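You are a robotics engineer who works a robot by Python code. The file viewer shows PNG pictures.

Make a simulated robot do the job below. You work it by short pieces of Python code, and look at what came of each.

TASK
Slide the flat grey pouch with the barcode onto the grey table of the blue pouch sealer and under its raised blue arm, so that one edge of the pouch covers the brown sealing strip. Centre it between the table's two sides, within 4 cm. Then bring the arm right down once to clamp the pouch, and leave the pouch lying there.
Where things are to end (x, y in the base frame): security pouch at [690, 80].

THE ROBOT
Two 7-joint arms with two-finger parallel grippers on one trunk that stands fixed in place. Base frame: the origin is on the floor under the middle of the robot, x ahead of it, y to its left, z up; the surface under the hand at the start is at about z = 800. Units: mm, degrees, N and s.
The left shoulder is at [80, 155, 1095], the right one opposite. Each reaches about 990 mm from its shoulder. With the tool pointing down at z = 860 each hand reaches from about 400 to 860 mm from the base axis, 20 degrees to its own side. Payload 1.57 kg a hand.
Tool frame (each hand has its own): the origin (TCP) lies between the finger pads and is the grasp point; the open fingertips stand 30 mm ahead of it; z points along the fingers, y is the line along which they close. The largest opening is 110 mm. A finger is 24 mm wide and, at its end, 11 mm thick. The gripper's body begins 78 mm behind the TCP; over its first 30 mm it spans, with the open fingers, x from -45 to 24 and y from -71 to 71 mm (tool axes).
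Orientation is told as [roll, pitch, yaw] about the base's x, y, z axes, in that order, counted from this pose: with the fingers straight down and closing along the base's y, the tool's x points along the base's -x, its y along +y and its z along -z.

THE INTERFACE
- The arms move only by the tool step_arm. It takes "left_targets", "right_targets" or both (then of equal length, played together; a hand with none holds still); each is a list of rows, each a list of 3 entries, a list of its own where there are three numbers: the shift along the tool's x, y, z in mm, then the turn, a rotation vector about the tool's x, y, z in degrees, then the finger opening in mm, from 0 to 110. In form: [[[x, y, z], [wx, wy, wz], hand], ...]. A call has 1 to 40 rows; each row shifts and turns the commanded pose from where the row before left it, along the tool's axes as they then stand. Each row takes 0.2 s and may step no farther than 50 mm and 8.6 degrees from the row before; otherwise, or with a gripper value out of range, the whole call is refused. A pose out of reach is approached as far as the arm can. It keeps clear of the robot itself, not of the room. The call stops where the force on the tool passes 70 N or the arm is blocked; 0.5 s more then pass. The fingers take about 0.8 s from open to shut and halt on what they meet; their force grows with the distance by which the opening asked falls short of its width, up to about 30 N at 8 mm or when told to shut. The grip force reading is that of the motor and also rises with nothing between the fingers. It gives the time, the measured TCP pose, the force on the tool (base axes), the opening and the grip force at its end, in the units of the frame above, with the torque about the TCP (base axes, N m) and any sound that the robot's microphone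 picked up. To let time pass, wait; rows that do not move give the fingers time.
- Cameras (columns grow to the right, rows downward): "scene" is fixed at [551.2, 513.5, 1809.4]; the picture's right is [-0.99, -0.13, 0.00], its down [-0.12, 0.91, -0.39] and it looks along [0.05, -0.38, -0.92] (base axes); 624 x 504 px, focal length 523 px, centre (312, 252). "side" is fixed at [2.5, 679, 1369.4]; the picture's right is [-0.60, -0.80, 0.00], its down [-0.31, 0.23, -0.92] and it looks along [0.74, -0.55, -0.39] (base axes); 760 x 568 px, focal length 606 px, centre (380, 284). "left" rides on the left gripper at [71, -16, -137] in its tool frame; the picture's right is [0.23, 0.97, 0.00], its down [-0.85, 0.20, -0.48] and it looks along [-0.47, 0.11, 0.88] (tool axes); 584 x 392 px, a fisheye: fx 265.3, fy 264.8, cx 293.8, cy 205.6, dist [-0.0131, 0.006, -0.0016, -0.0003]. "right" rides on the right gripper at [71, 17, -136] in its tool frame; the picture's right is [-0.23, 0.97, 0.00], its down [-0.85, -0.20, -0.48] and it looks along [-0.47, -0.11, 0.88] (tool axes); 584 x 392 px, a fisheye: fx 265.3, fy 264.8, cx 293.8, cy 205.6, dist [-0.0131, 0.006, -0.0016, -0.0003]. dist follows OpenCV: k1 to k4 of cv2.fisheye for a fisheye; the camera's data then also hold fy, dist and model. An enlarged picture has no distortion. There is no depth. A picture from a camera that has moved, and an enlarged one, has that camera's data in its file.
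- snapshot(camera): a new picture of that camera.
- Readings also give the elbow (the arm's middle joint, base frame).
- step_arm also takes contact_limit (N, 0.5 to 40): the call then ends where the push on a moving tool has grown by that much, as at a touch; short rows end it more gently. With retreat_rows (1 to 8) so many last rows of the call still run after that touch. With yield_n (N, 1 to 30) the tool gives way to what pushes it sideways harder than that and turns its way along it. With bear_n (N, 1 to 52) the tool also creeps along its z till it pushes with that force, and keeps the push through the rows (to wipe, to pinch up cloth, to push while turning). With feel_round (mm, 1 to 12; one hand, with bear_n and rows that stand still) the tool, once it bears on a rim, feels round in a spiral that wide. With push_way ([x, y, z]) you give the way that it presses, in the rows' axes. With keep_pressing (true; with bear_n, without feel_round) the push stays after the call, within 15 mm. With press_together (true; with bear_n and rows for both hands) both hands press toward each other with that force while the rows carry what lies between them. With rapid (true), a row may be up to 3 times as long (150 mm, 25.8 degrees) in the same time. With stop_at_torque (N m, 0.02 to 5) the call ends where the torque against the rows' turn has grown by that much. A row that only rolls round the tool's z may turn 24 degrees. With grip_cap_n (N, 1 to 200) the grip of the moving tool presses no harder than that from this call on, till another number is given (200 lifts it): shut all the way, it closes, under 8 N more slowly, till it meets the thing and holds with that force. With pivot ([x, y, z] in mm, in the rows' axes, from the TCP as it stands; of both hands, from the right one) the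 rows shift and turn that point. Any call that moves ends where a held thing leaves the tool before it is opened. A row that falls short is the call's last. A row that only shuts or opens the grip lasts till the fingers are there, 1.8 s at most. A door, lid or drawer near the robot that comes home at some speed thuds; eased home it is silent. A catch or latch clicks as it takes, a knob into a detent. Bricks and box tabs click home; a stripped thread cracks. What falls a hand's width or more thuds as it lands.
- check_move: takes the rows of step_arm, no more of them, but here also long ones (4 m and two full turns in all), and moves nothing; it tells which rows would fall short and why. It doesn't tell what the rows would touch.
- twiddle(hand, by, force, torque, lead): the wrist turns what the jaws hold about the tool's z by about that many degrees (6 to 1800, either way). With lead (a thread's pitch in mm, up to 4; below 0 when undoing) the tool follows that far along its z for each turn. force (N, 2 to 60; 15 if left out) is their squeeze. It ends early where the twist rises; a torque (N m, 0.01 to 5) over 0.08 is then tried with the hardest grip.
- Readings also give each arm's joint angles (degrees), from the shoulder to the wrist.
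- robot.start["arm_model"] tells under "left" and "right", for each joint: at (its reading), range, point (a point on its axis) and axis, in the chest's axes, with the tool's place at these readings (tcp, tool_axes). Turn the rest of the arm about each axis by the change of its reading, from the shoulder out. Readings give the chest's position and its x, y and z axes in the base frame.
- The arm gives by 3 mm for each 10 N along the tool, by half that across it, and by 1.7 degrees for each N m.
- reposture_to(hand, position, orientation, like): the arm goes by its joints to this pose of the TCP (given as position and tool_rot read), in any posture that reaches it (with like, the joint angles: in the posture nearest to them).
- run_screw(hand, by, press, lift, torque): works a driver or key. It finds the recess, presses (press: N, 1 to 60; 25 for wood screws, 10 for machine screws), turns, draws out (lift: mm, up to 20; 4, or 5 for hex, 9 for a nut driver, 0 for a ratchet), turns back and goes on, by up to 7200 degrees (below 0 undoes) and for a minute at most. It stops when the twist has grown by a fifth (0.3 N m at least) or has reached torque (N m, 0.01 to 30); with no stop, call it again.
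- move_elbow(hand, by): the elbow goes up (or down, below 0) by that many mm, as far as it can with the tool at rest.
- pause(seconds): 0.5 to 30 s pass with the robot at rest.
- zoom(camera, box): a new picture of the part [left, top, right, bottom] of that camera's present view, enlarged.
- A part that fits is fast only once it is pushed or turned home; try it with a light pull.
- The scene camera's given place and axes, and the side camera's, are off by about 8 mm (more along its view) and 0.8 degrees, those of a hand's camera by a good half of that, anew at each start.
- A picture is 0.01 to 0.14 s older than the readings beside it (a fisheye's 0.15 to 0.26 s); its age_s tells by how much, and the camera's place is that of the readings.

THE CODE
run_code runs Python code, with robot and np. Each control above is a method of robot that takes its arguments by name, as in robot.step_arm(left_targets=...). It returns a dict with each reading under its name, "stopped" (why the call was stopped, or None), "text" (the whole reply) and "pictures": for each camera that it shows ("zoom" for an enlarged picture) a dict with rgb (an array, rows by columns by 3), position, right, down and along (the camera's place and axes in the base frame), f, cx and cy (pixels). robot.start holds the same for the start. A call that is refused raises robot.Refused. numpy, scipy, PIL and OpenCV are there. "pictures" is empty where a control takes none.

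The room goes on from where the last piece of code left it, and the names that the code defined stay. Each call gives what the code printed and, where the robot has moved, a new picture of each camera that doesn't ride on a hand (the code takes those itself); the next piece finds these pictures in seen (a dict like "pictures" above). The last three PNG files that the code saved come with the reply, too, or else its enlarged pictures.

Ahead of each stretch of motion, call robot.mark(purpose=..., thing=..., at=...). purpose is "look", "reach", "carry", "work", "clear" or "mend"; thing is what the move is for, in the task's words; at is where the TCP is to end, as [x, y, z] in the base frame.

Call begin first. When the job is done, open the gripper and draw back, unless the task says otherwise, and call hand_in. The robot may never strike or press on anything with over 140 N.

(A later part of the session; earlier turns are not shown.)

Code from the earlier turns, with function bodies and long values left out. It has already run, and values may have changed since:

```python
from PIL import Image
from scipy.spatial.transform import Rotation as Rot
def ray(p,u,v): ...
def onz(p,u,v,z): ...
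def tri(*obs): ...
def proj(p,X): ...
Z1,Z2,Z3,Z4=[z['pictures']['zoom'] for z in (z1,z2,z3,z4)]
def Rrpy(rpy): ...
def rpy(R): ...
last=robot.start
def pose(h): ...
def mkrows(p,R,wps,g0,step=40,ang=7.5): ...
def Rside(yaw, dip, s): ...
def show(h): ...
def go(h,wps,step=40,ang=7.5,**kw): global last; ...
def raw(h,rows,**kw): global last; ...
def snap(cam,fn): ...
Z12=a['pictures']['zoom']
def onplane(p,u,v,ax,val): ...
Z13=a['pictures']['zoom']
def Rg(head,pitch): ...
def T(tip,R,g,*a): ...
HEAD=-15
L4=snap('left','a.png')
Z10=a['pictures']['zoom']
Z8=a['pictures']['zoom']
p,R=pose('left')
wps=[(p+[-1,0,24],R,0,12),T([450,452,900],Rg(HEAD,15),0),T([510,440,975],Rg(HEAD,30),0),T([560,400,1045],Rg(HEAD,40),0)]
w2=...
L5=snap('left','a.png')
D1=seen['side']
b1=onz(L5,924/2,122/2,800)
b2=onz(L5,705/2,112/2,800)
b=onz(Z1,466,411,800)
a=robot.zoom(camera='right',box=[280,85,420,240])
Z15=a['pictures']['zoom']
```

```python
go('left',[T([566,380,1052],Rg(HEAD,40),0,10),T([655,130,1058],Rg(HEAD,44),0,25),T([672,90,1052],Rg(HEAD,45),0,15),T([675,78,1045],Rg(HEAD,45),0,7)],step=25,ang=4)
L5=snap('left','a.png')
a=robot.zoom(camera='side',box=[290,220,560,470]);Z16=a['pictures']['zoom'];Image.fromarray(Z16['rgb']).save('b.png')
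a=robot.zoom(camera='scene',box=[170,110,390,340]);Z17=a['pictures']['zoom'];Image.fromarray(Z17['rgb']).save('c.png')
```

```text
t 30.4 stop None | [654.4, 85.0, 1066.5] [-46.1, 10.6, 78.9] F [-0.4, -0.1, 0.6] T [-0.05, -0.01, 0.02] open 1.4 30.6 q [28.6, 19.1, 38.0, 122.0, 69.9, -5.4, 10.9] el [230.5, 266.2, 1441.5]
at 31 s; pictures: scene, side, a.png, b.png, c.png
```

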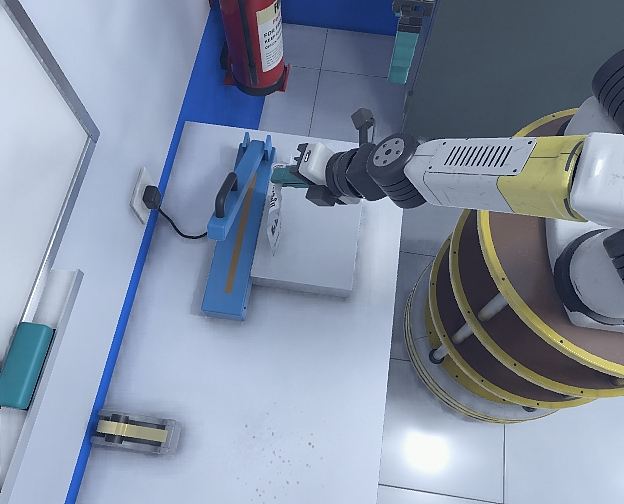

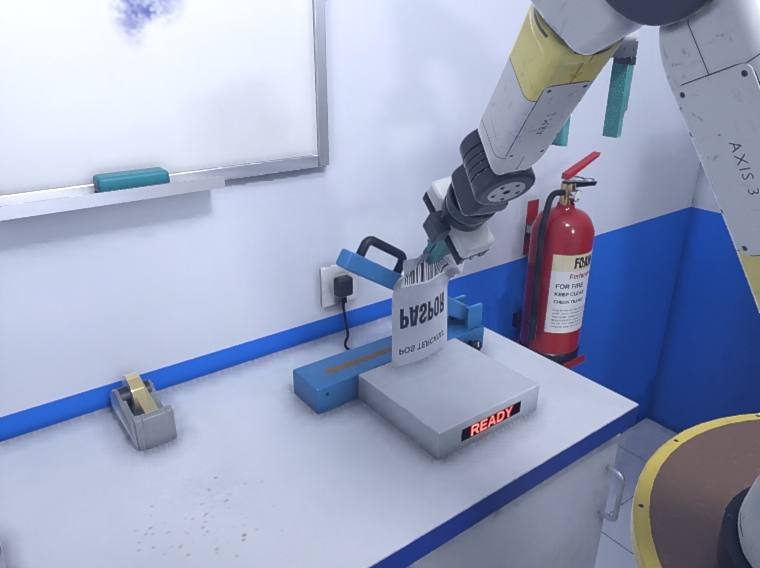

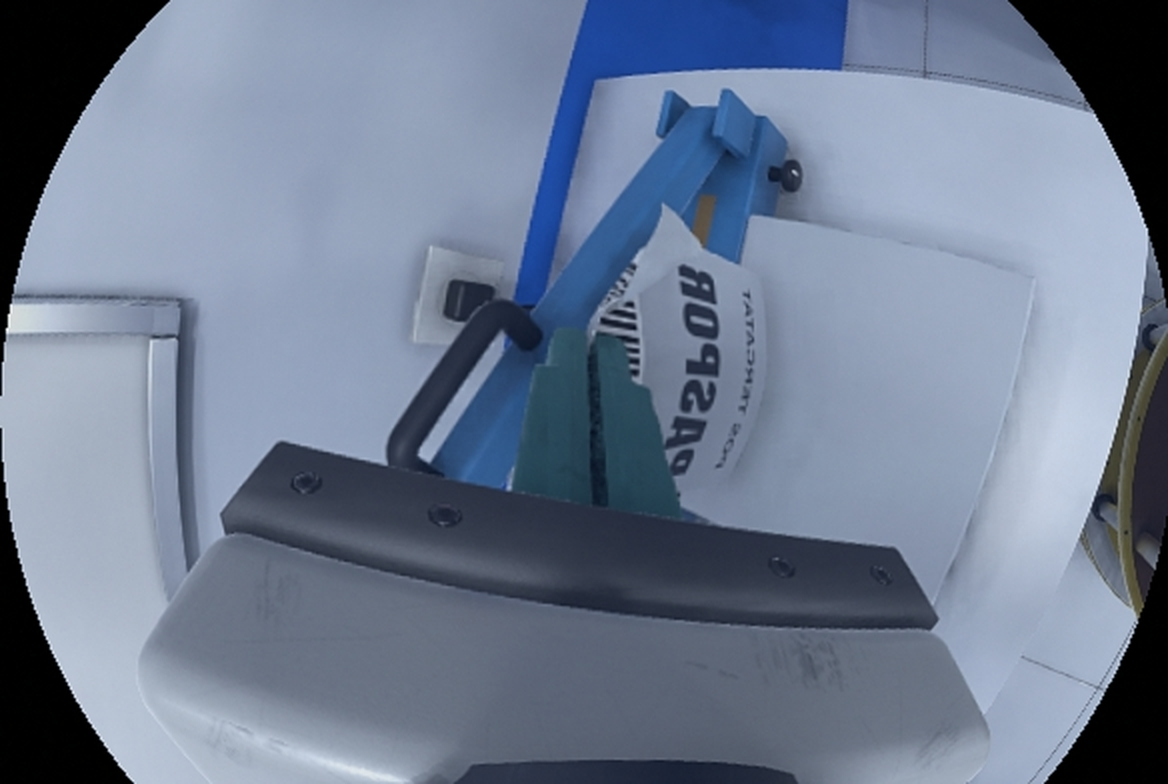

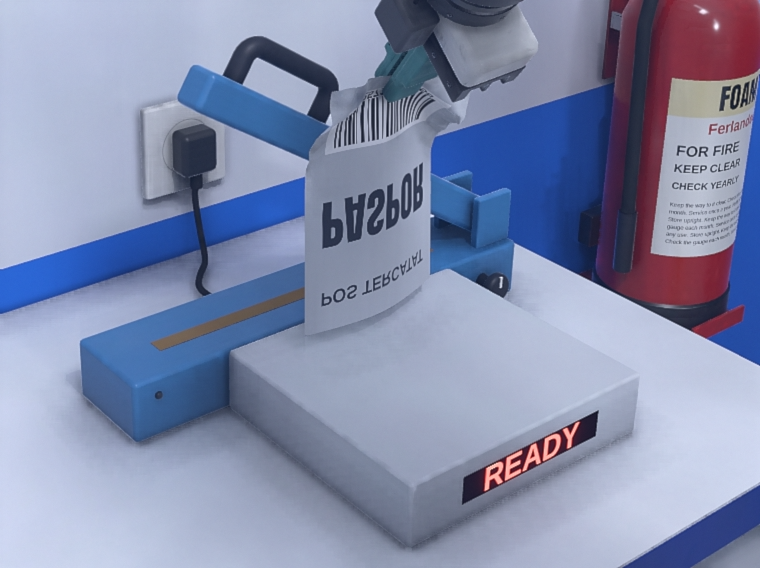

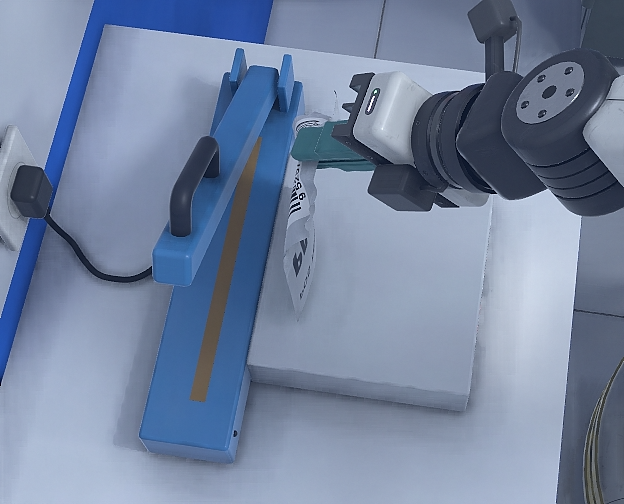

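```python
def looks():
    global L5,Z16,Z17
    L5=snap('left','a.png')
    a=robot.zoom(camera='side',box=[290,220,560,470]);Z16=a['pictures']['zoom'];Image.fromarray(Z16['rgb']).save('b.png')
    a=robot.zoom(camera='scene',box=[190,150,380,310]);Z17=a['pictures']['zoom'];Image.fromarray(Z17['rgb']).save('c.png')
go('left',[T([668,78,1030],Rg(HEAD,45),0),T([638,78,1010],Rg(HEAD,45),0),T([610,78,970],Rg(HEAD,47),0)],step=9,ang=4)
looks()
```

```text
t 34.2 stop None | [590.1, 86.9, 990.7] [-43.9, 10.7, 79.8] F [-0.1, -0.4, 0.1] T [-0.04, -0.03, 0.04] open 1.4 29.9 q [47.0, 30.3, 58.9, 135.5, 45.0, -23.1, 29.5] el [250.9, 340.3, 1397.4]
at 35 s; pictures: scene, side, a.png, b.png, c.png
```

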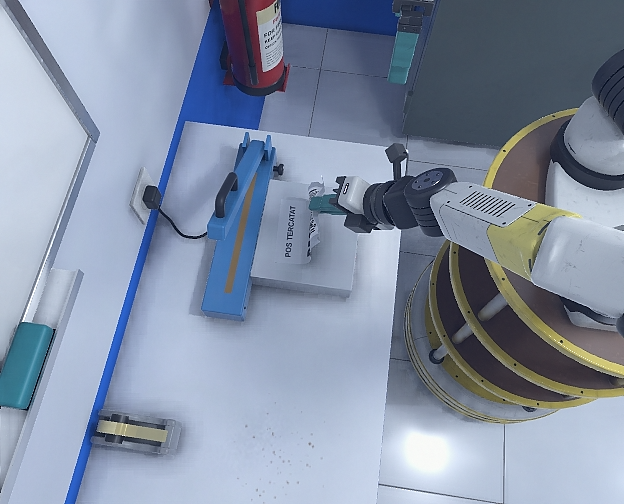

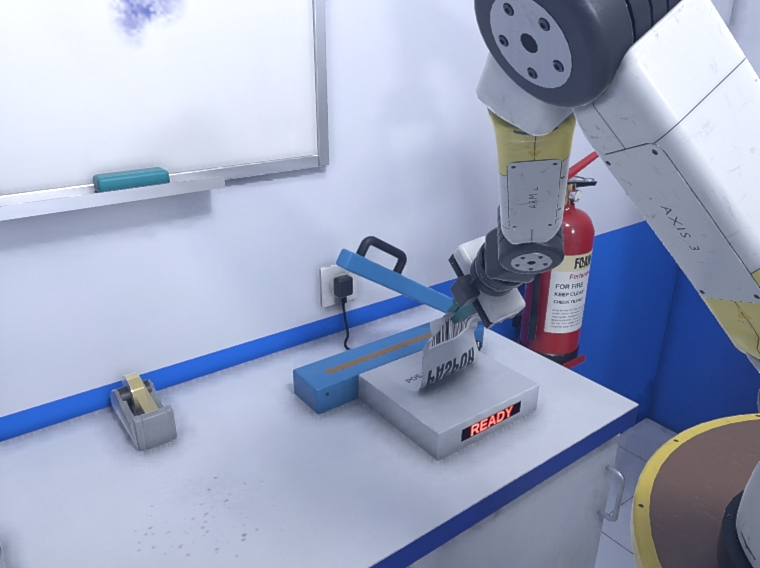

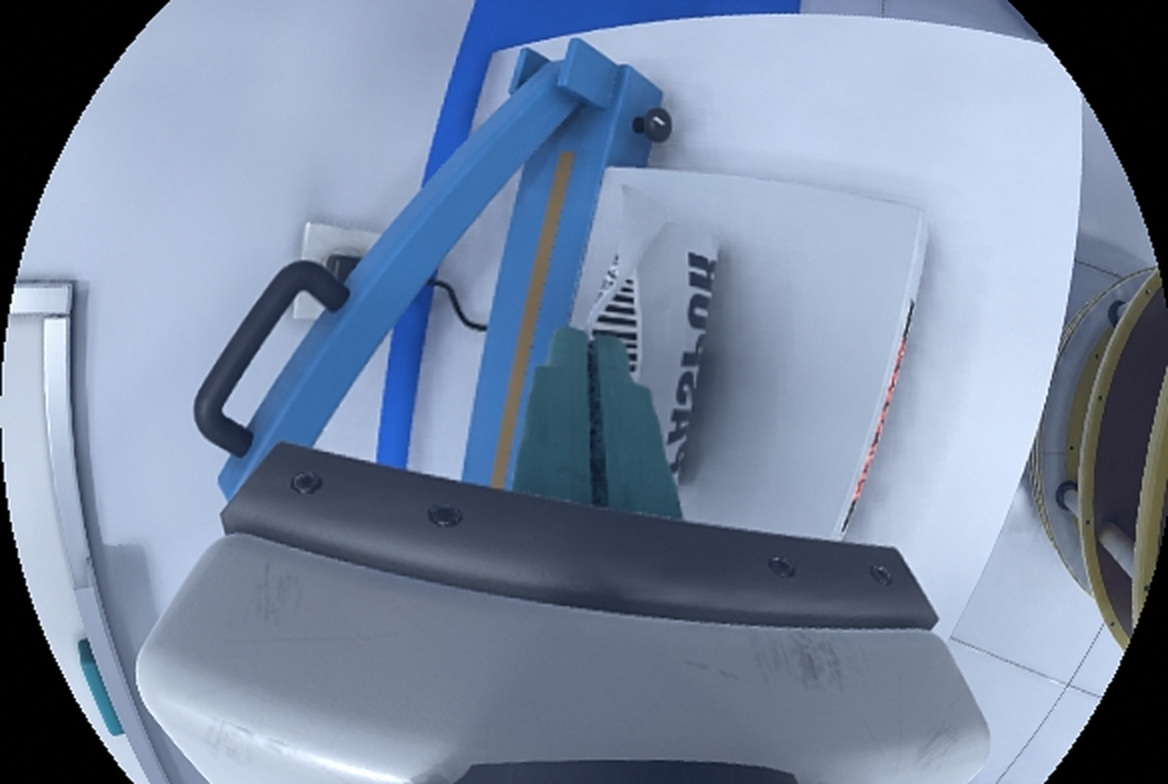

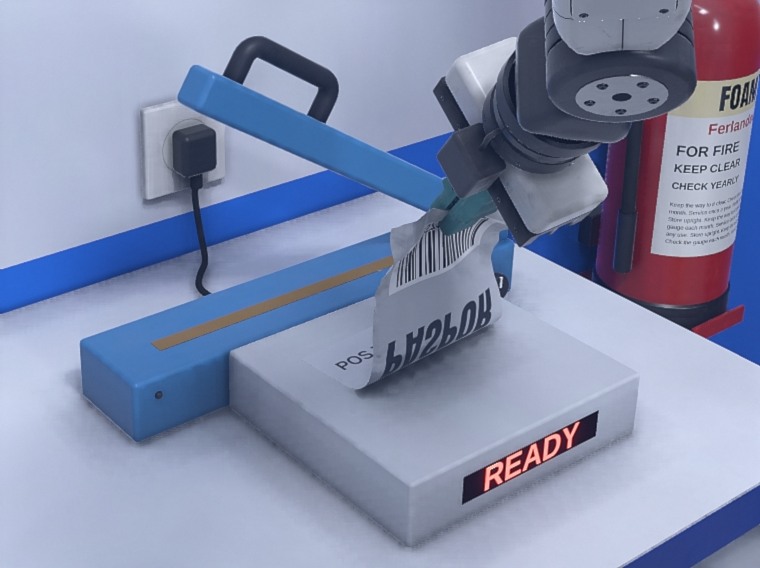

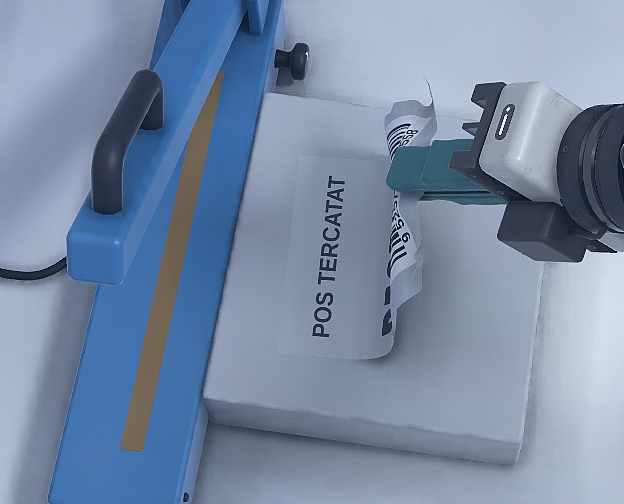

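```python
print(onz(Z17,300,155,849),onz(Z17,277,353,849))
from scipy.optimize import minimize
def sim(path,c=18,mu=0.3,N=30,L=183,th=None):
    ds=L/N;B=c**3;out=[]
    if th is None: th=np.full(N,-np.pi/2+0.02)
    xp=None
    for (X,Z,pit) in path:
        def geo(t): return X+np.cumsum(np.cos(t))*ds, Z+np.cumsum(np.sin(t))*ds
        if xp is None: xp=geo(th)[0];fn=np.zeros(N)
        for it in range(3):
            def E(t):
                x,z=geo(t);d=np.diff(np.r_[-np.radians(pit),t]);k=np.full(N,B/ds);k[0]*=0.6
                pen=np.minimum(z,0);s=np.sqrt((x-xp)**2+0.01)
                e=0.5*(k*d*d).sum()+ds*z.sum()+0.5*40*(pen**2).sum()+mu*(fn*s).sum()
                gx=np.cumsum((mu*fn*(x-xp)/s)[::-1])[::-1];gz=np.cumsum((ds+40*pen)[::-1])[::-1]
                g=k*d-np.r_[(k*d)[1:],0]+ds*(-np.sin(t)*gx+np.cos(t)*gz)
                return e,g
            th=minimize(E,th,jac=True,method='BFGS',options={'maxiter':400}).x
            x,z=geo(th);fn=-40*np.minimum(z,0)
        xp=x;out.append((X,Z,x[-1],x.min(),z.max(),np.degrees(th.min()),np.degrees(th.max())))
    return np.array(out)
def dens(w,st=4):
    o=[]
    for a,b in zip(w[:-1],w[1:]):
        a,b=np.array(a,float),np.array(b,float);n=int(np.linalg.norm((b-a)[:2])/st)+1
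        o+=[a+(b-a)*(i+1)/n for i in range(n)]
    return o
for c,mu in ((18,.3),(15,.4)):
  for xb in (570,545):
    w=[(675,196,45),(668,181,45),(638,161,45),(610,121,47),(xb+12,70,55),(xb,35,55),(xb,14,50),(607,12,40)]
    o=sim(dens(w),c,mu);print(c,mu,xb);print(o[[27,36,44,50,54,58,62,-1]])
```

```text
[683.7   6.2 849. ] [676.2 146.8 849. ]
18 0.3 570
[[ 610.   121.   672.4  601.6  115.   -99.7    0.9]
 [ 593.2   90.4  672.9  576.1   84.4 -112.5    1.3]
 [ 579.6   63.   673.2  555.4   56.9 -130.6    2. ]
 [ 572.4   42.   673.5  542.7   36.  -153.5    2.6]
 [ 570.    28.   673.6  537.1   22.4 -174.5    3.5]
 [ 570.    14.   673.6  535.4   12.2 -200.7    3.9]
 [ 584.8   13.2  673.6  544.6   12.4 -210.6    3.7]
 [ 607.    12.   673.5  558.6   13.3 -216.8    3.1]]
18 0.3 545
[[ 610.   121.   672.4  601.6  115.   -99.7    0.9]
 [ 584.9   96.8  672.8  578.    90.8 -100.6    1. ]
 [ 562.6   75.4  673.   557.3   69.3 -101.7    1.1]
 [ 552.2   56.   673.2  541.7   49.9 -113.5    1.6]
 [ 547.4   42.   673.4  532.2   36.  -128.5    2.5]
 [ 545.    28.   673.6  524.9   22.6 -152.6    3.9]
 [ 545.    14.   673.7  522.    10.7 -182.3    5.6]
 [ 607.    12.   673.5  558.6   13.3 -216.8    3.1]]
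15 0.4 570
[[ 610.   121.   671.2  601.9  115.   -98.8    1. ]
 [ 593.2   90.4  671.5  575.7   84.3 -112.     1.4]
 [ 579.6   63.   671.7  554.6   56.9 -130.3    1.9]
 [ 572.4   42.   671.9  541.7   36.  -153.8    2.6]
 [ 570.    28.   672.   536.4   22.2 -174.3    3.2]
 [ 570.    14.   672.   534.5   10.9 -200.2    3.9]
 [ 584.8   13.2  672.   545.3   11.1 -214.6    3.6]
 [ 607.    12.   671.9  557.1   12.2 -214.8    3.3]]
15 0.4 545
[[ 610.   121.   671.2  601.9  115.   -98.8    1. ]
 [ 584.9   96.8  671.4  578.1   90.8  -99.5    1.1]
 [ 562.6   75.4  671.6  556.9   69.3 -100.7    1.1]
 [ 552.2   56.   671.7  541.1   49.9 -113.7    1.5]
 [ 547.4   42.   671.8  531.3   36.  -129.6    2.1]
 [ 545.    28.   671.9  523.9   22.6 -153.9    3.2]
 [ 545.    14.   672.   520.7   10.6 -185.7    4.4]
 [ 607.    12.   671.9  557.    12.2 -214.8    3.3]]
at 35 s; pictures: none, as the robot has not moved
```

```python
for c,mu in ((18,.3),(15,.4)):
  for xb in (515,502):
    w=[(675,196,45),(668,181,45),(638,161,45),(610,121,47),(555,85,58),(xb+12,40,66),(xb,12,68),(xb+20,8,65),(607,10,45)]
    d=dens(w);o=sim(d,c,mu);print(c,mu,xb,len(d));print(o[[44,58,64,68,72,78,85,-1]])
p,R=pose('left')
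for pit in (62,66,70):
    wps=[T([560,78,935],Rg(HEAD,57),0),T([520,78,890],Rg(HEAD,pit-2),0),T([508,78,862],Rg(HEAD,pit),0),T([528,78,859],Rg(HEAD,pit-2),0),T([607,78,860],Rg(HEAD,48),0)]
    print(pit,robot.check_move(left_targets=mkrows(p,R,wps,0,12,4))['text'])
```

```text
18 0.3 515 92
[[ 555.    85.   672.7  556.4   79.1  -86.2    0.6]
 [ 527.    40.   673.   523.8   33.9 -101.8    1.6]
 [ 518.    19.   673.5  510.3   14.  -127.2    5.6]
 [ 521.7   10.7  673.8  509.6    8.3 -156.9    8.8]
 [ 535.     8.   673.8  515.9    8.  -190.5    7.4]
 [ 557.7    8.6  673.7  528.5   10.8 -204.9    4.6]
 [ 584.3    9.4  673.6  544.    11.9 -215.8    3.8]
 [ 607.    10.   673.5  557.4   13.6 -216.9    3. ]]
18 0.3 502 97
[[555.   85.  672.7 556.4  79.1 -86.2   0.6]
 [519.1  45.6 672.7 520.6  39.7 -79.    0.7]
 [508.   26.  672.9 508.7  19.9 -83.8   1.9]
 [502.   12.  678.9 504.5   6.4 -65.7   2.5]
 [515.3   9.3 694.5 518.9   4.4 -54.7   2.3]
 [537.5   8.4 717.4 541.4   3.7 -49.3   2.1]
 [564.5   9.  744.3 568.5   4.4 -48.4   1.8]
 [607.   10.  786.5 611.1   5.5 -47.2   1.7]]
15 0.4 515 92
[[ 555.    85.   671.4  556.2   79.   -86.     0.7]
 [ 527.    40.   671.5  523.    33.9 -103.8    1.5]
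 [ 518.    19.   671.7  508.8   14.2 -132.9    4.7]
 [ 521.7   10.7  671.8  507.9    8.6 -164.1    6.3]
 [ 535.     8.   671.8  514.4    8.2 -193.6    5.3]
 [ 557.7    8.6  671.8  527.1   10.1 -204.1    4.1]
 [ 584.3    9.4  671.7  544.5   11.2 -216.7    3.5]
 [ 607.    10.   671.7  555.8   12.1 -214.7    3.2]]
15 0.4 502 97
[[ 555.    85.   671.4  556.2   79.   -86.     0.7]
 [ 519.1   45.6  671.3  520.4   39.7  -80.8    0.7]
 [ 508.    26.   671.4  508.3   19.9  -87.8    1.6]
 [ 502.    12.   671.6  500.     6.2 -109.2    5.8]
 [ 515.3    9.3  671.8  504.4    7.4 -161.7    8.2]
 [ 537.5    8.4  671.8  515.5    8.6 -193.5    5.2]
 [ 564.5    9.   671.8  531.9   10.6 -208.8    3.8]
 [ 607.    10.   671.7  555.8   12.1 -214.7    3.2]]
62 every row is in reach
66 every row is in reach
70 every row is in reach
at 35 s; pictures: scene, side
```

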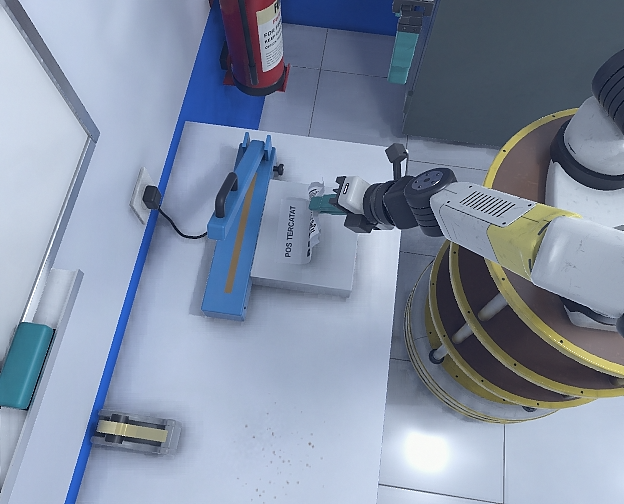

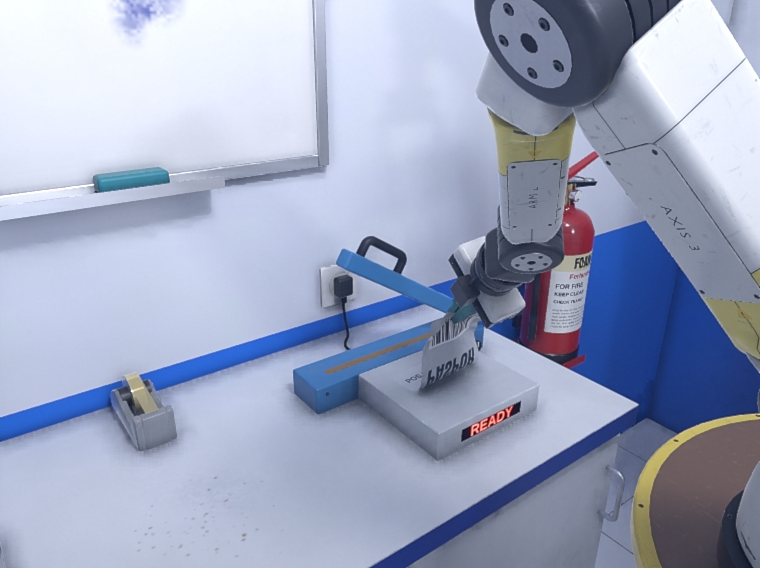

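```python
for c,mu in ((22,.3),(22,.45),(19,.3),(19,.4)):
    xb=499
    w=[(675,196,45),(668,181,45),(638,161,45),(610,121,47),(555,85,56),(xb+12,40,62),(xb,11,62),(xb+20,11,58),(570,12,46),(607,13,38)]
    d=dens(w);o=sim(d,c,mu);print(c,mu,o[[69,78,-1]].round().tolist())
wps=[T([560,78,935],Rg(HEAD,56),0),T([520,78,890],Rg(HEAD,61),0),T([507,78,862],Rg(HEAD,62),0)]
go('left',wps,step=11,ang=4)
looks()
```

```text
22 0.3 [[502.0, 11.0, 681.0, 506.0, 6.0, -51.0, 2.0], [535.0, 11.0, 714.0, 539.0, 7.0, -48.0, 1.0], [607.0, 13.0, 786.0, 611.0, 9.0, -42.0, 1.0]]
22 0.45 [[502.0, 11.0, 681.0, 506.0, 6.0, -56.0, 3.0], [535.0, 11.0, 713.0, 538.0, 6.0, -54.0, 3.0], [607.0, 13.0, 785.0, 611.0, 8.0, -48.0, 2.0]]
19 0.3 [[502.0, 11.0, 681.0, 506.0, 6.0, -56.0, 2.0], [535.0, 11.0, 713.0, 538.0, 6.0, -53.0, 2.0], [607.0, 13.0, 785.0, 611.0, 8.0, -48.0, 1.0]]
19 0.4 [[502.0, 11.0, 680.0, 505.0, 6.0, -62.0, 3.0], [535.0, 11.0, 713.0, 538.0, 6.0, -59.0, 3.0], [607.0, 13.0, 784.0, 610.0, 8.0, -55.0, 3.0]]
t 38.5 stop None | [493.6, 84.0, 887.3] [-29.3, 13.6, 82.4] F [0.5, 0.4, -0.7] T [-0.01, -0.03, 0.0] open 1.4 30.3 q [44.7, 38.8, 52.9, 145.1, 45.7, -28.0, 30.1] el [288.5, 363.3, 1354.1]
at 39 s; pictures: scene, side, a.png, b.png, c.png
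```

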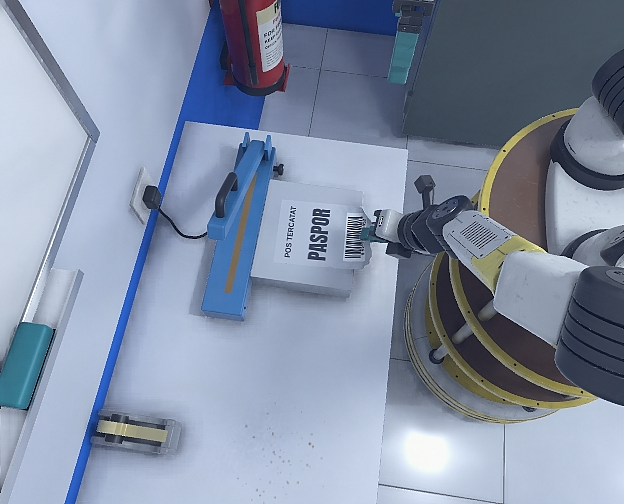

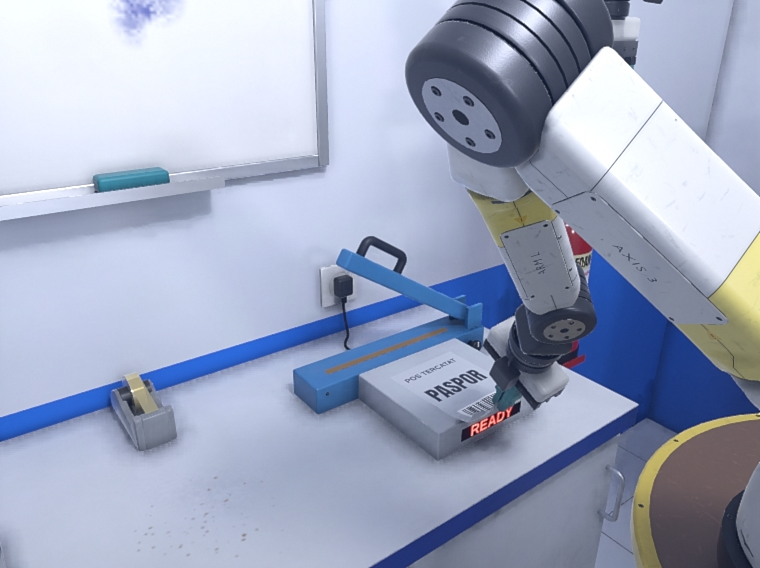

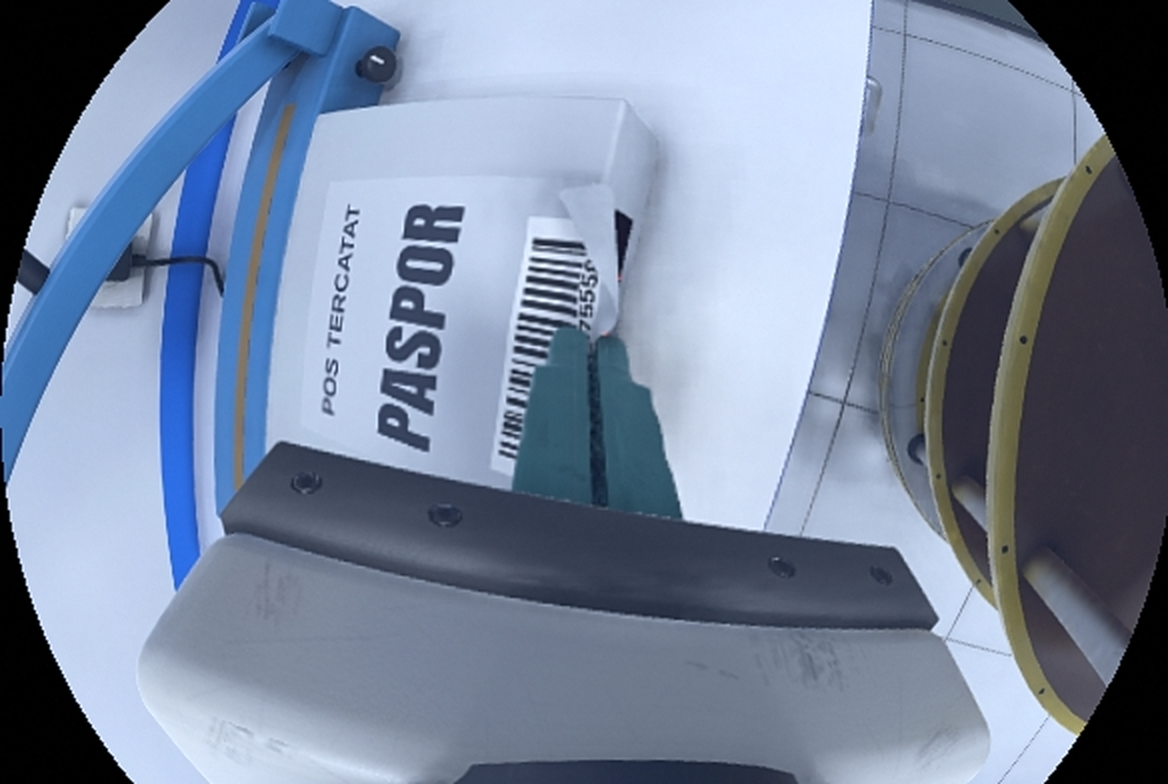

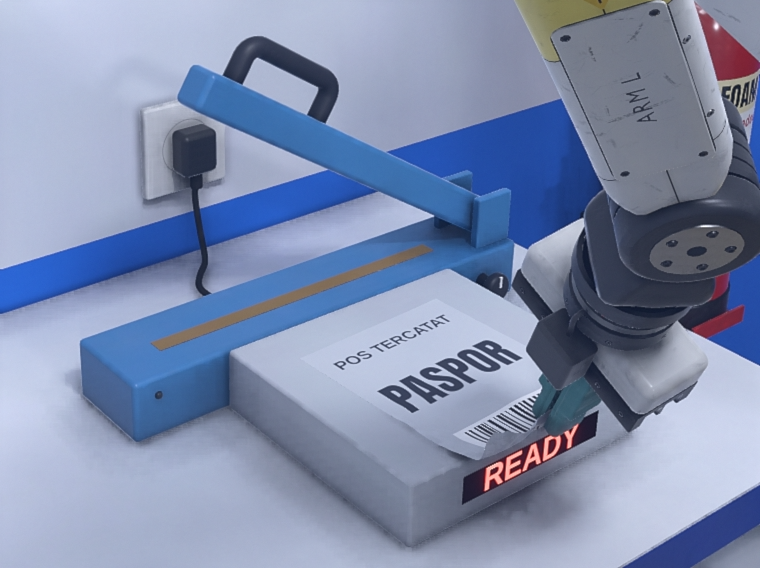

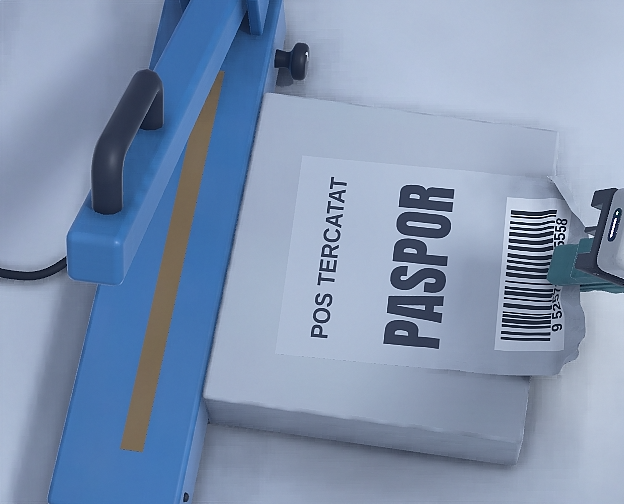

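```python
b=onz(L5,660/2,143/2,800);print(b,onplane(L5,624/2,98/2,1,b[1]),onplane(L5,624/2,98/2,0,b[0]))
print(tri((L5,624/2,98/2),(Z17,558,131),(Z16,637,375),(Z15,103,146)))
print(onplane(L4,553/2,133/2,0,795),onplane(L4,569/2,50/2,0,720),L4['position'])
for uv in [(329,181),(301,427),(318,114),(624,98),(286,106),(296,106)]: print(onz(L5,uv[0]/2,uv[1]/2,850))
a=robot.zoom(camera='side',box=[440,355,550,440]);Image.fromarray(a['pictures']['zoom']['rgb']).save('a.png')
a=robot.zoom(camera='left',box=[240,70,350,190]);Image.fromarray(a['pictures']['zoom']['rgb']).save('b.png')
a=robot.zoom(camera='right',box=[310,75,400,150]);Image.fromarray(a['pictures']['zoom']['rgb']).save('c.png')
p,R=pose('left');print(p+30*R[:,2])
wps=[T([535,78,862],Rg(HEAD,54),0),T([570,78,863],Rg(HEAD,44),0),T([607,78,864],Rg(HEAD,38),0)]
print(robot.check_move(left_targets=mkrows(p,R,wps,0,5,4))['text'])
```

```text
[522.6 -27.3 800. ] [521.4 -27.3 850.9] [522.6 -28.4 848.4]
(array([523. , -33.2, 841.8]), array([3.3, 7.8, 6.1, 2.6]))
[795.  270.8 852.8] [720.  198.7 853.6] [211.8 437.1 814. ]
[685.6  14.6 850. ]
[677.1 153.2 850. ]
[715.5 -27.8 850. ]
[521.8 -27.7 850. ]
[758.6 -38.1 850. ]
[745.1 -36.4 850. ]
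[507.3  76.  861.9]
every row is in reach
at 40 s; pictures: scene, side, a.png, b.png, c.png
```

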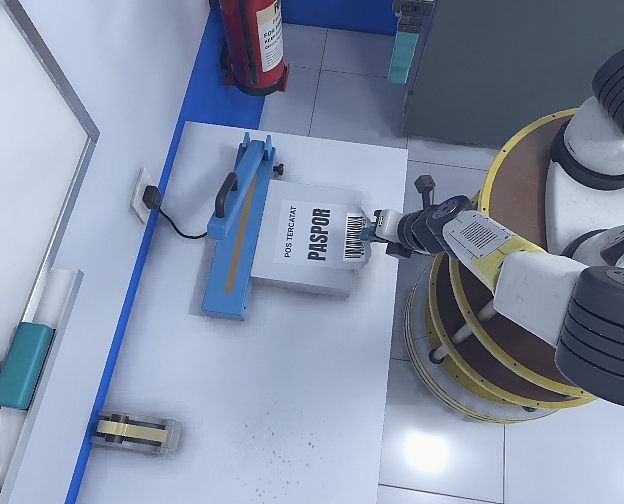

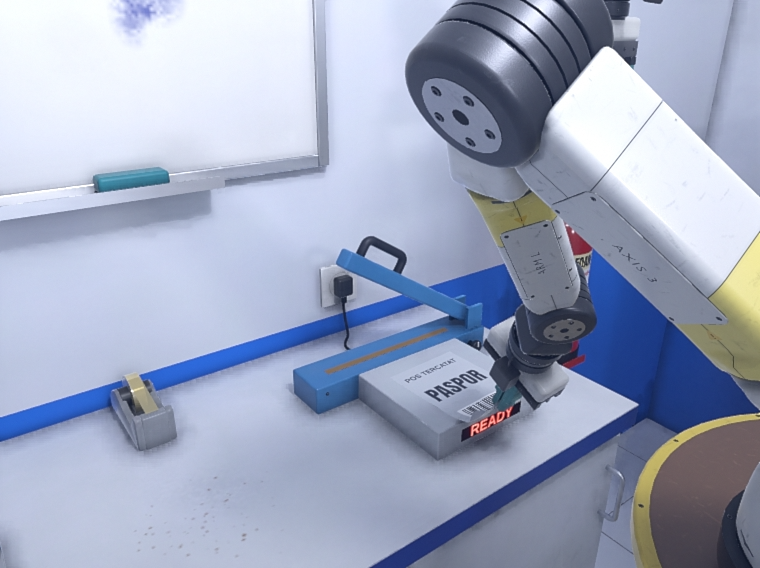

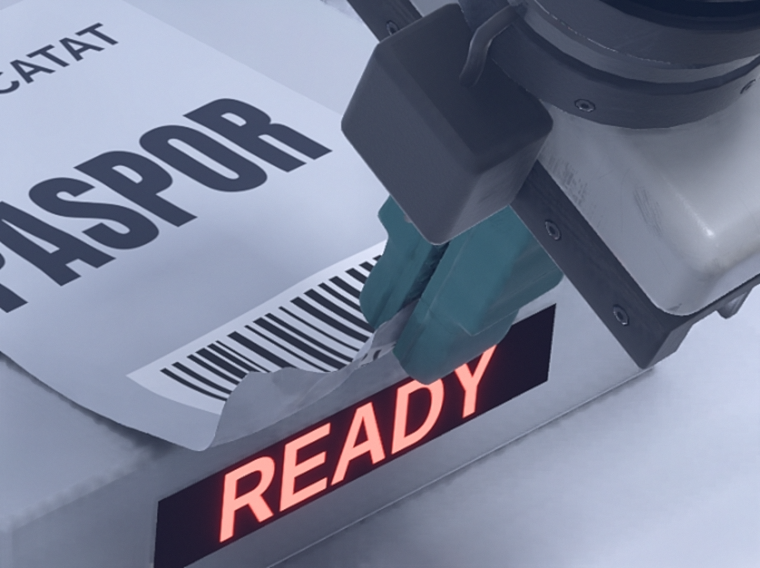

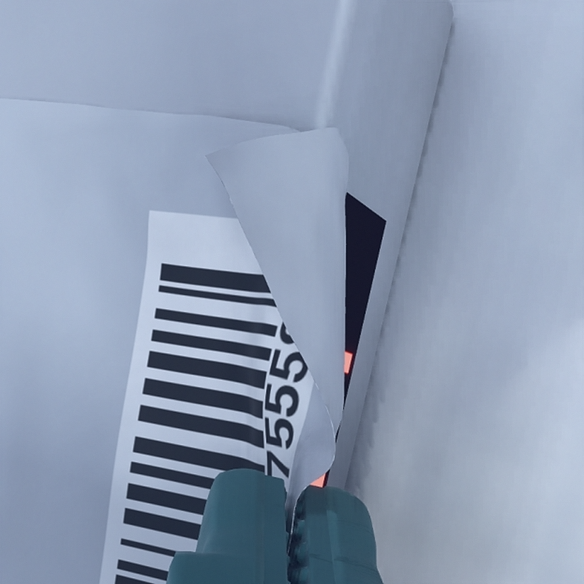

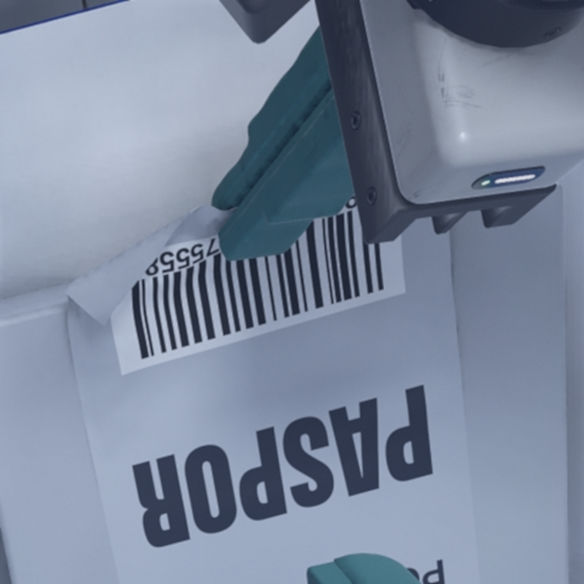

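```python
robot.mark(purpose='work',thing='flat grey pouch with the barcode',at=T([607,78,862],Rg(HEAD,38),0)[0].round().tolist())
go('left',[T([511,77,859],Rg(HEAD,60),0),T([526,78,859],Rg(HEAD,56),0)],step=4,ang=2,contact_limit=4)
L5=snap('left','a.png')
a=robot.zoom(camera='side',box=[370,315,550,450]);Z16=a['pictures']['zoom'];Image.fromarray(Z16['rgb']).save('b.png')
a=robot.zoom(camera='scene',box=[190,150,380,310]);Z17=a['pictures']['zoom'];Image.fromarray(Z17['rgb']).save('c.png')
```

```text
t 41.4 stop None | [509.3, 87.1, 882.7] [-34.4, 12.4, 81.6] F [-0.8, -0.4, 0.2] T [-0.02, -0.02, 0.01] open 1.4 30.4 q [46.4, 43.7, 54.1, 145.3, 37.6, -35.3, 32.8] el [301.5, 382.6, 1330.7]
at 42 s; pictures: scene, side, a.png, b.png, c.png
```

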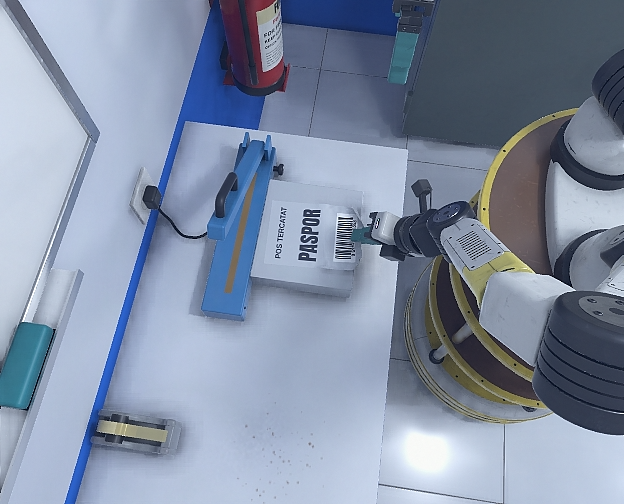

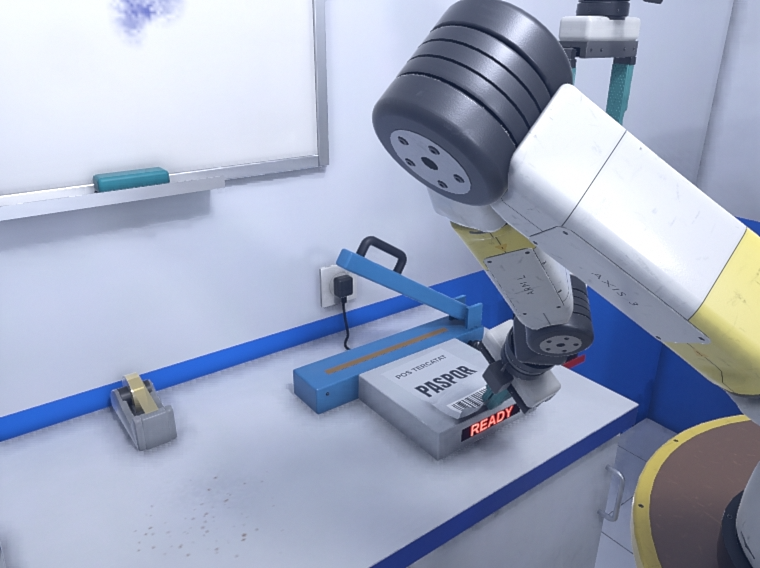

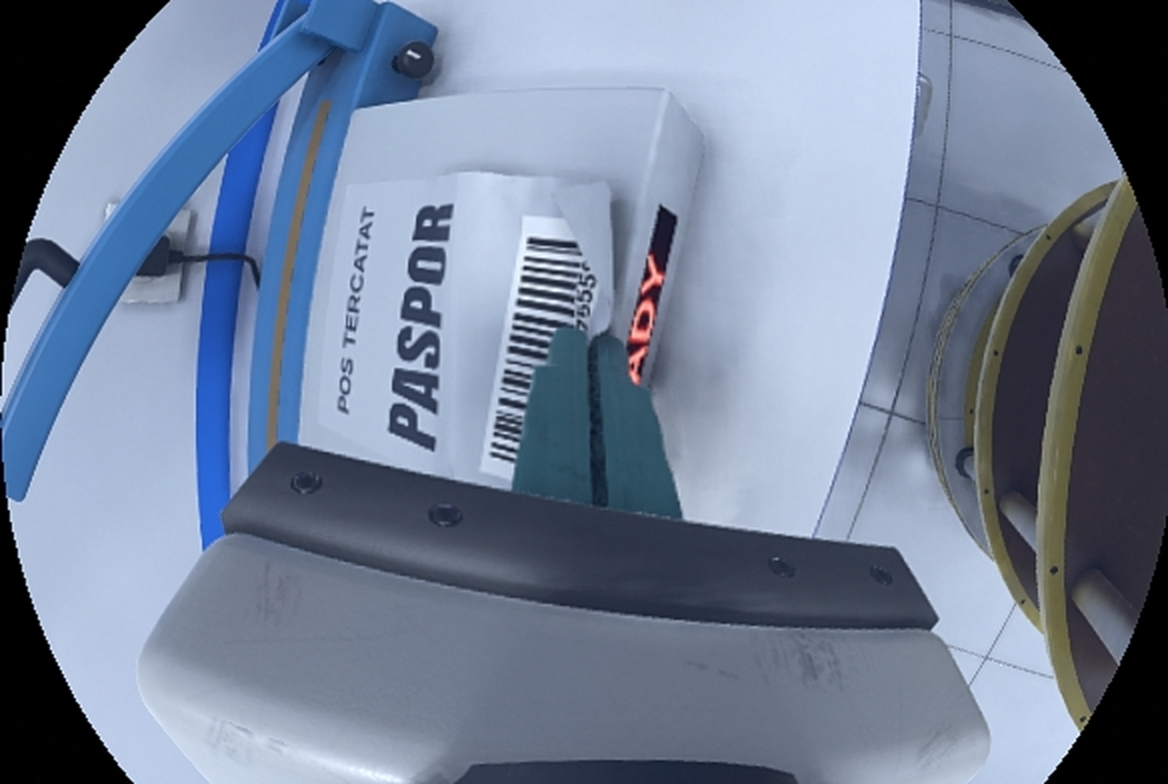

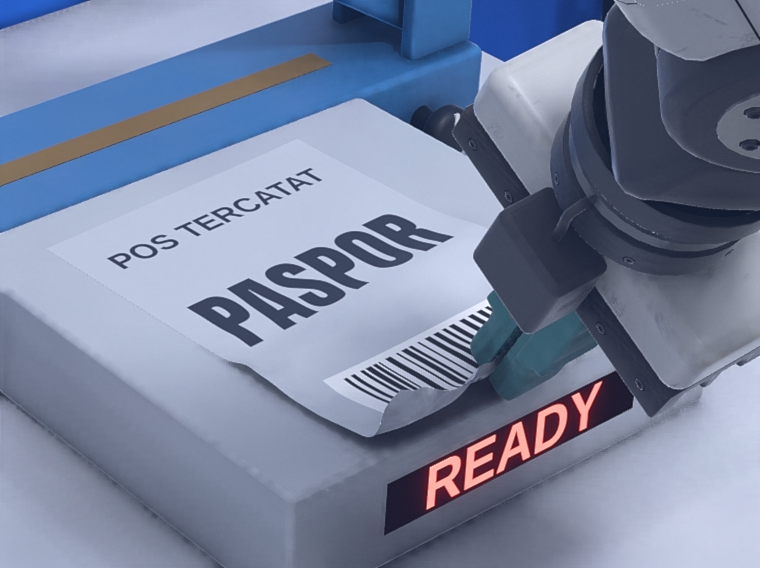

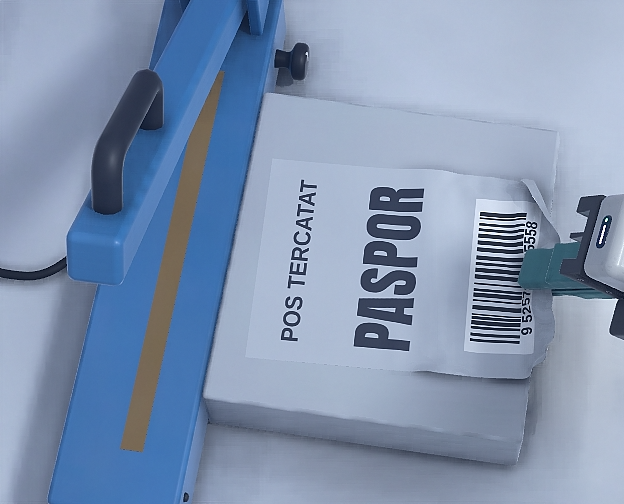

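```python
for uv in [(272,158),(246,357),(523,178),(528,379),(264,93),(204,397)]: print(onz(Z17,*uv,849))
def Rg2(pit,yw): return Rot.from_euler('z',yw,degrees=True).as_matrix()@Rg(HEAD,pit)
go('left',[T([562,80,860],Rg2(46,-1.5),0)],step=5,ang=2,contact_limit=4)
def looks():
    global L5,Z16,Z17
    L5=snap('left','a.png')
    a=robot.zoom(camera='side',box=[340,300,540,450]);Z16=a['pictures']['zoom'];Image.fromarray(Z16['rgb']).save('b.png')
    a=robot.zoom(camera='scene',box=[190,150,380,310]);Z17=a['pictures']['zoom'];Image.fromarray(Z17['rgb']).save('c.png')
looks()
```

```text
[701.6  10.8 849. ]
[695. 152. 849.]
[536.3   3.6 849. ]
[518.6 143.2 849. ]
[714.9 -37.1 849. ]
[716.3 181.7 849. ]
t 43.1 stop stopped in row 4 (left hand): the force on the tool changed by as much as was asked; the commanded pose now lies on the row's line, as far along as the tool got | [521.9, 87.1, 883.6] [-38.8, 11.7, 80.4] F [1.2, 0.2, 0.9] T [0.03, -0.02, 0.04] open 1.4 30.1 q [48.0, 47.5, 55.3, 145.5, 32.1, -40.2, 33.0] el [307.7, 398.7, 1308.7]
at 44 s; pictures: scene, side, a.png, b.png, c.png
```

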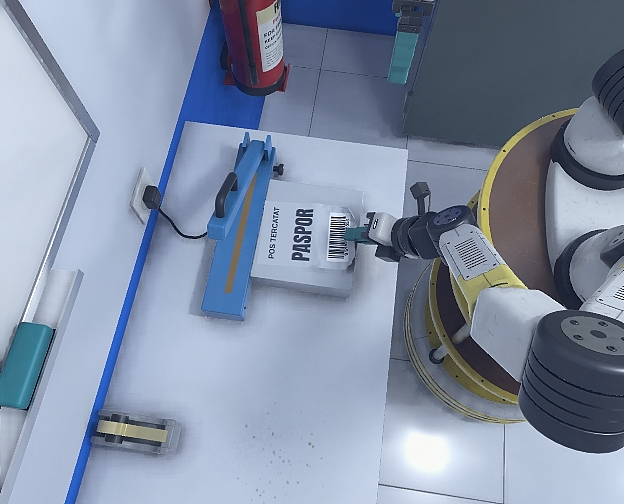

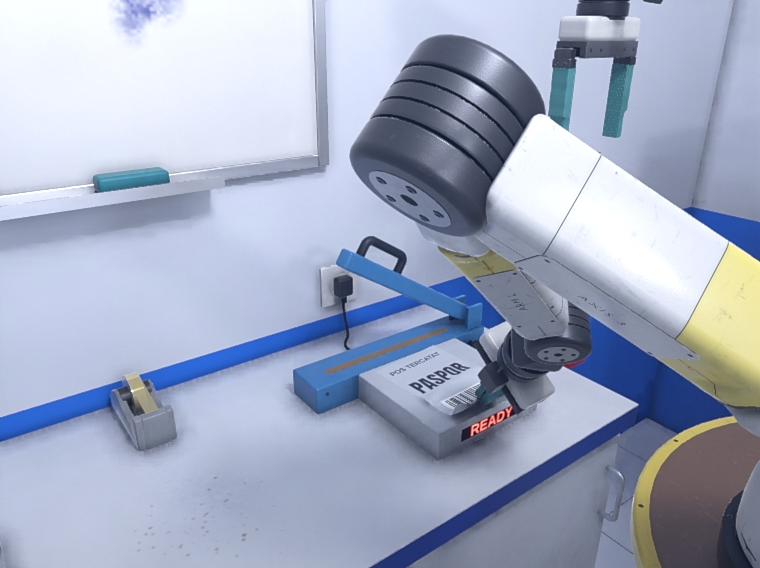

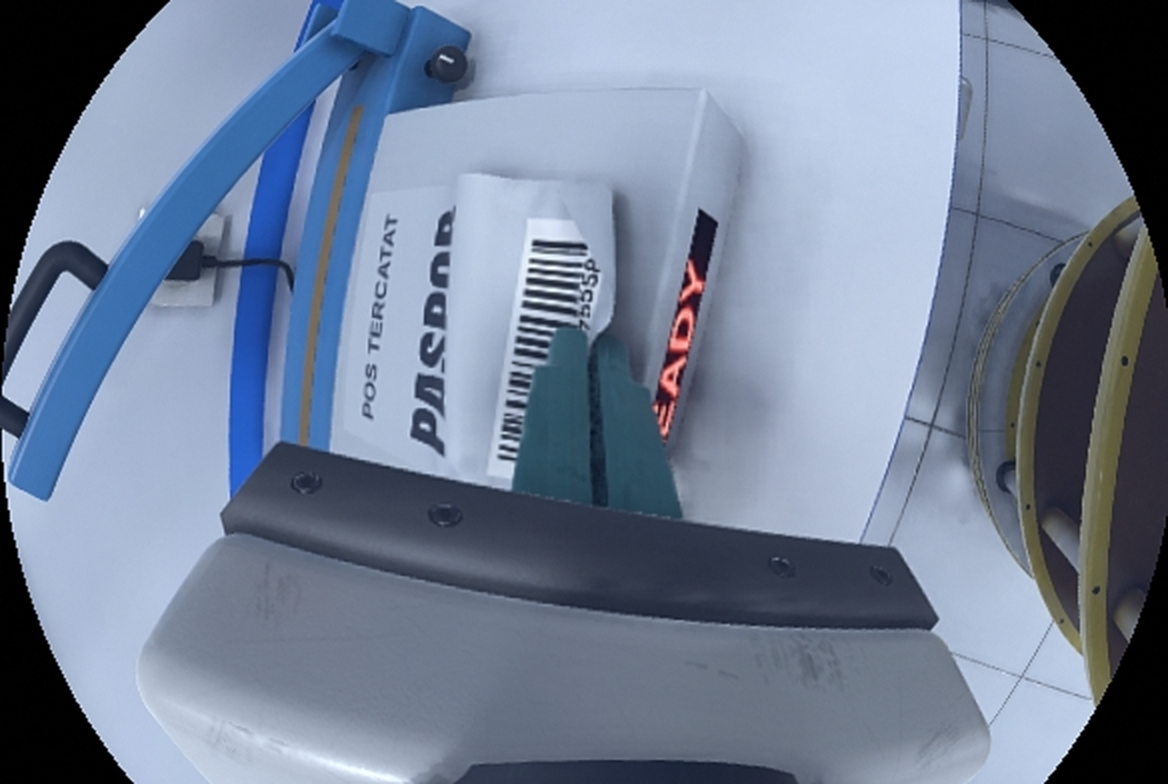

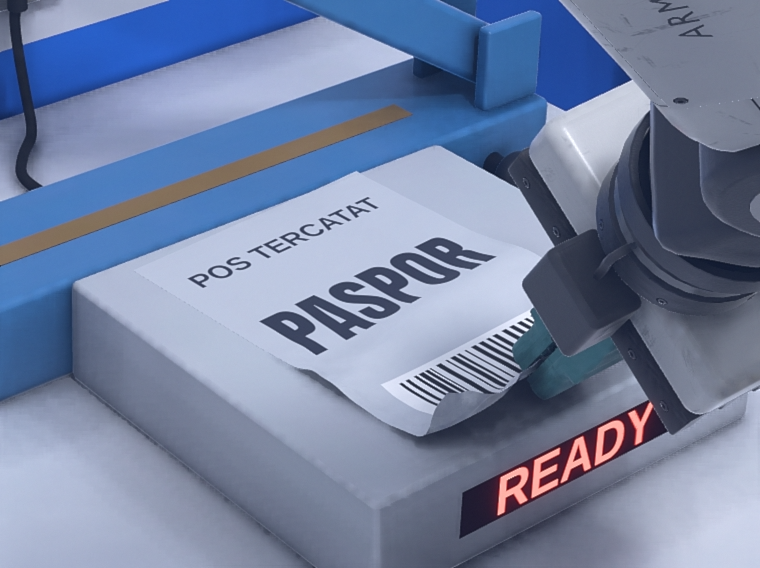

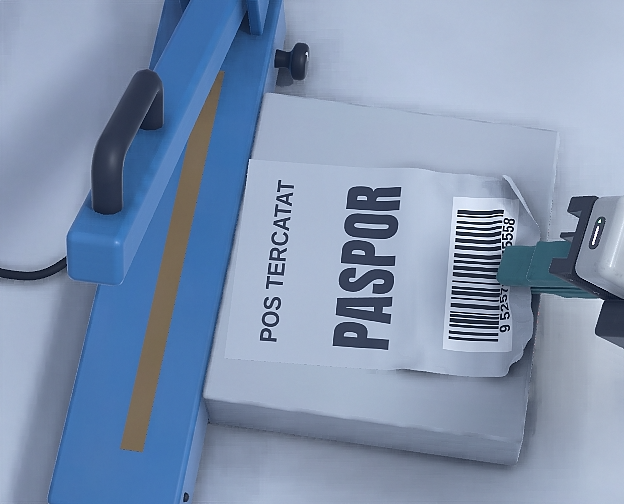

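```python
p,R=pose('left');print(p+30*R[:,2])
for uv in [(249,159),(224,358)]: print(onz(Z17,*uv,850))
go('left',[T([545,79,864],Rg2(50,-1),0),T([573,80,864],Rg2(46,-2),0)],step=5,ang=2,contact_limit=5)
looks()
```

```text
[539.6  79.3 860.7]
[716.4  14.1 850. ]
[708.3 154.8 850. ]
t 45.6 stop None | [552.5, 88.3, 884.0] [-45.2, 10.5, 77.4] F [0.0, 0.6, 0.1] T [0.0, 0.02, 0.01] open 1.4 30.4 q [49.3, 51.8, 55.0, 143.0, 23.2, -42.9, 32.3] el [314.0, 411.0, 1280.5]
at 46 s; pictures: scene, side, a.png, b.png, c.png
```

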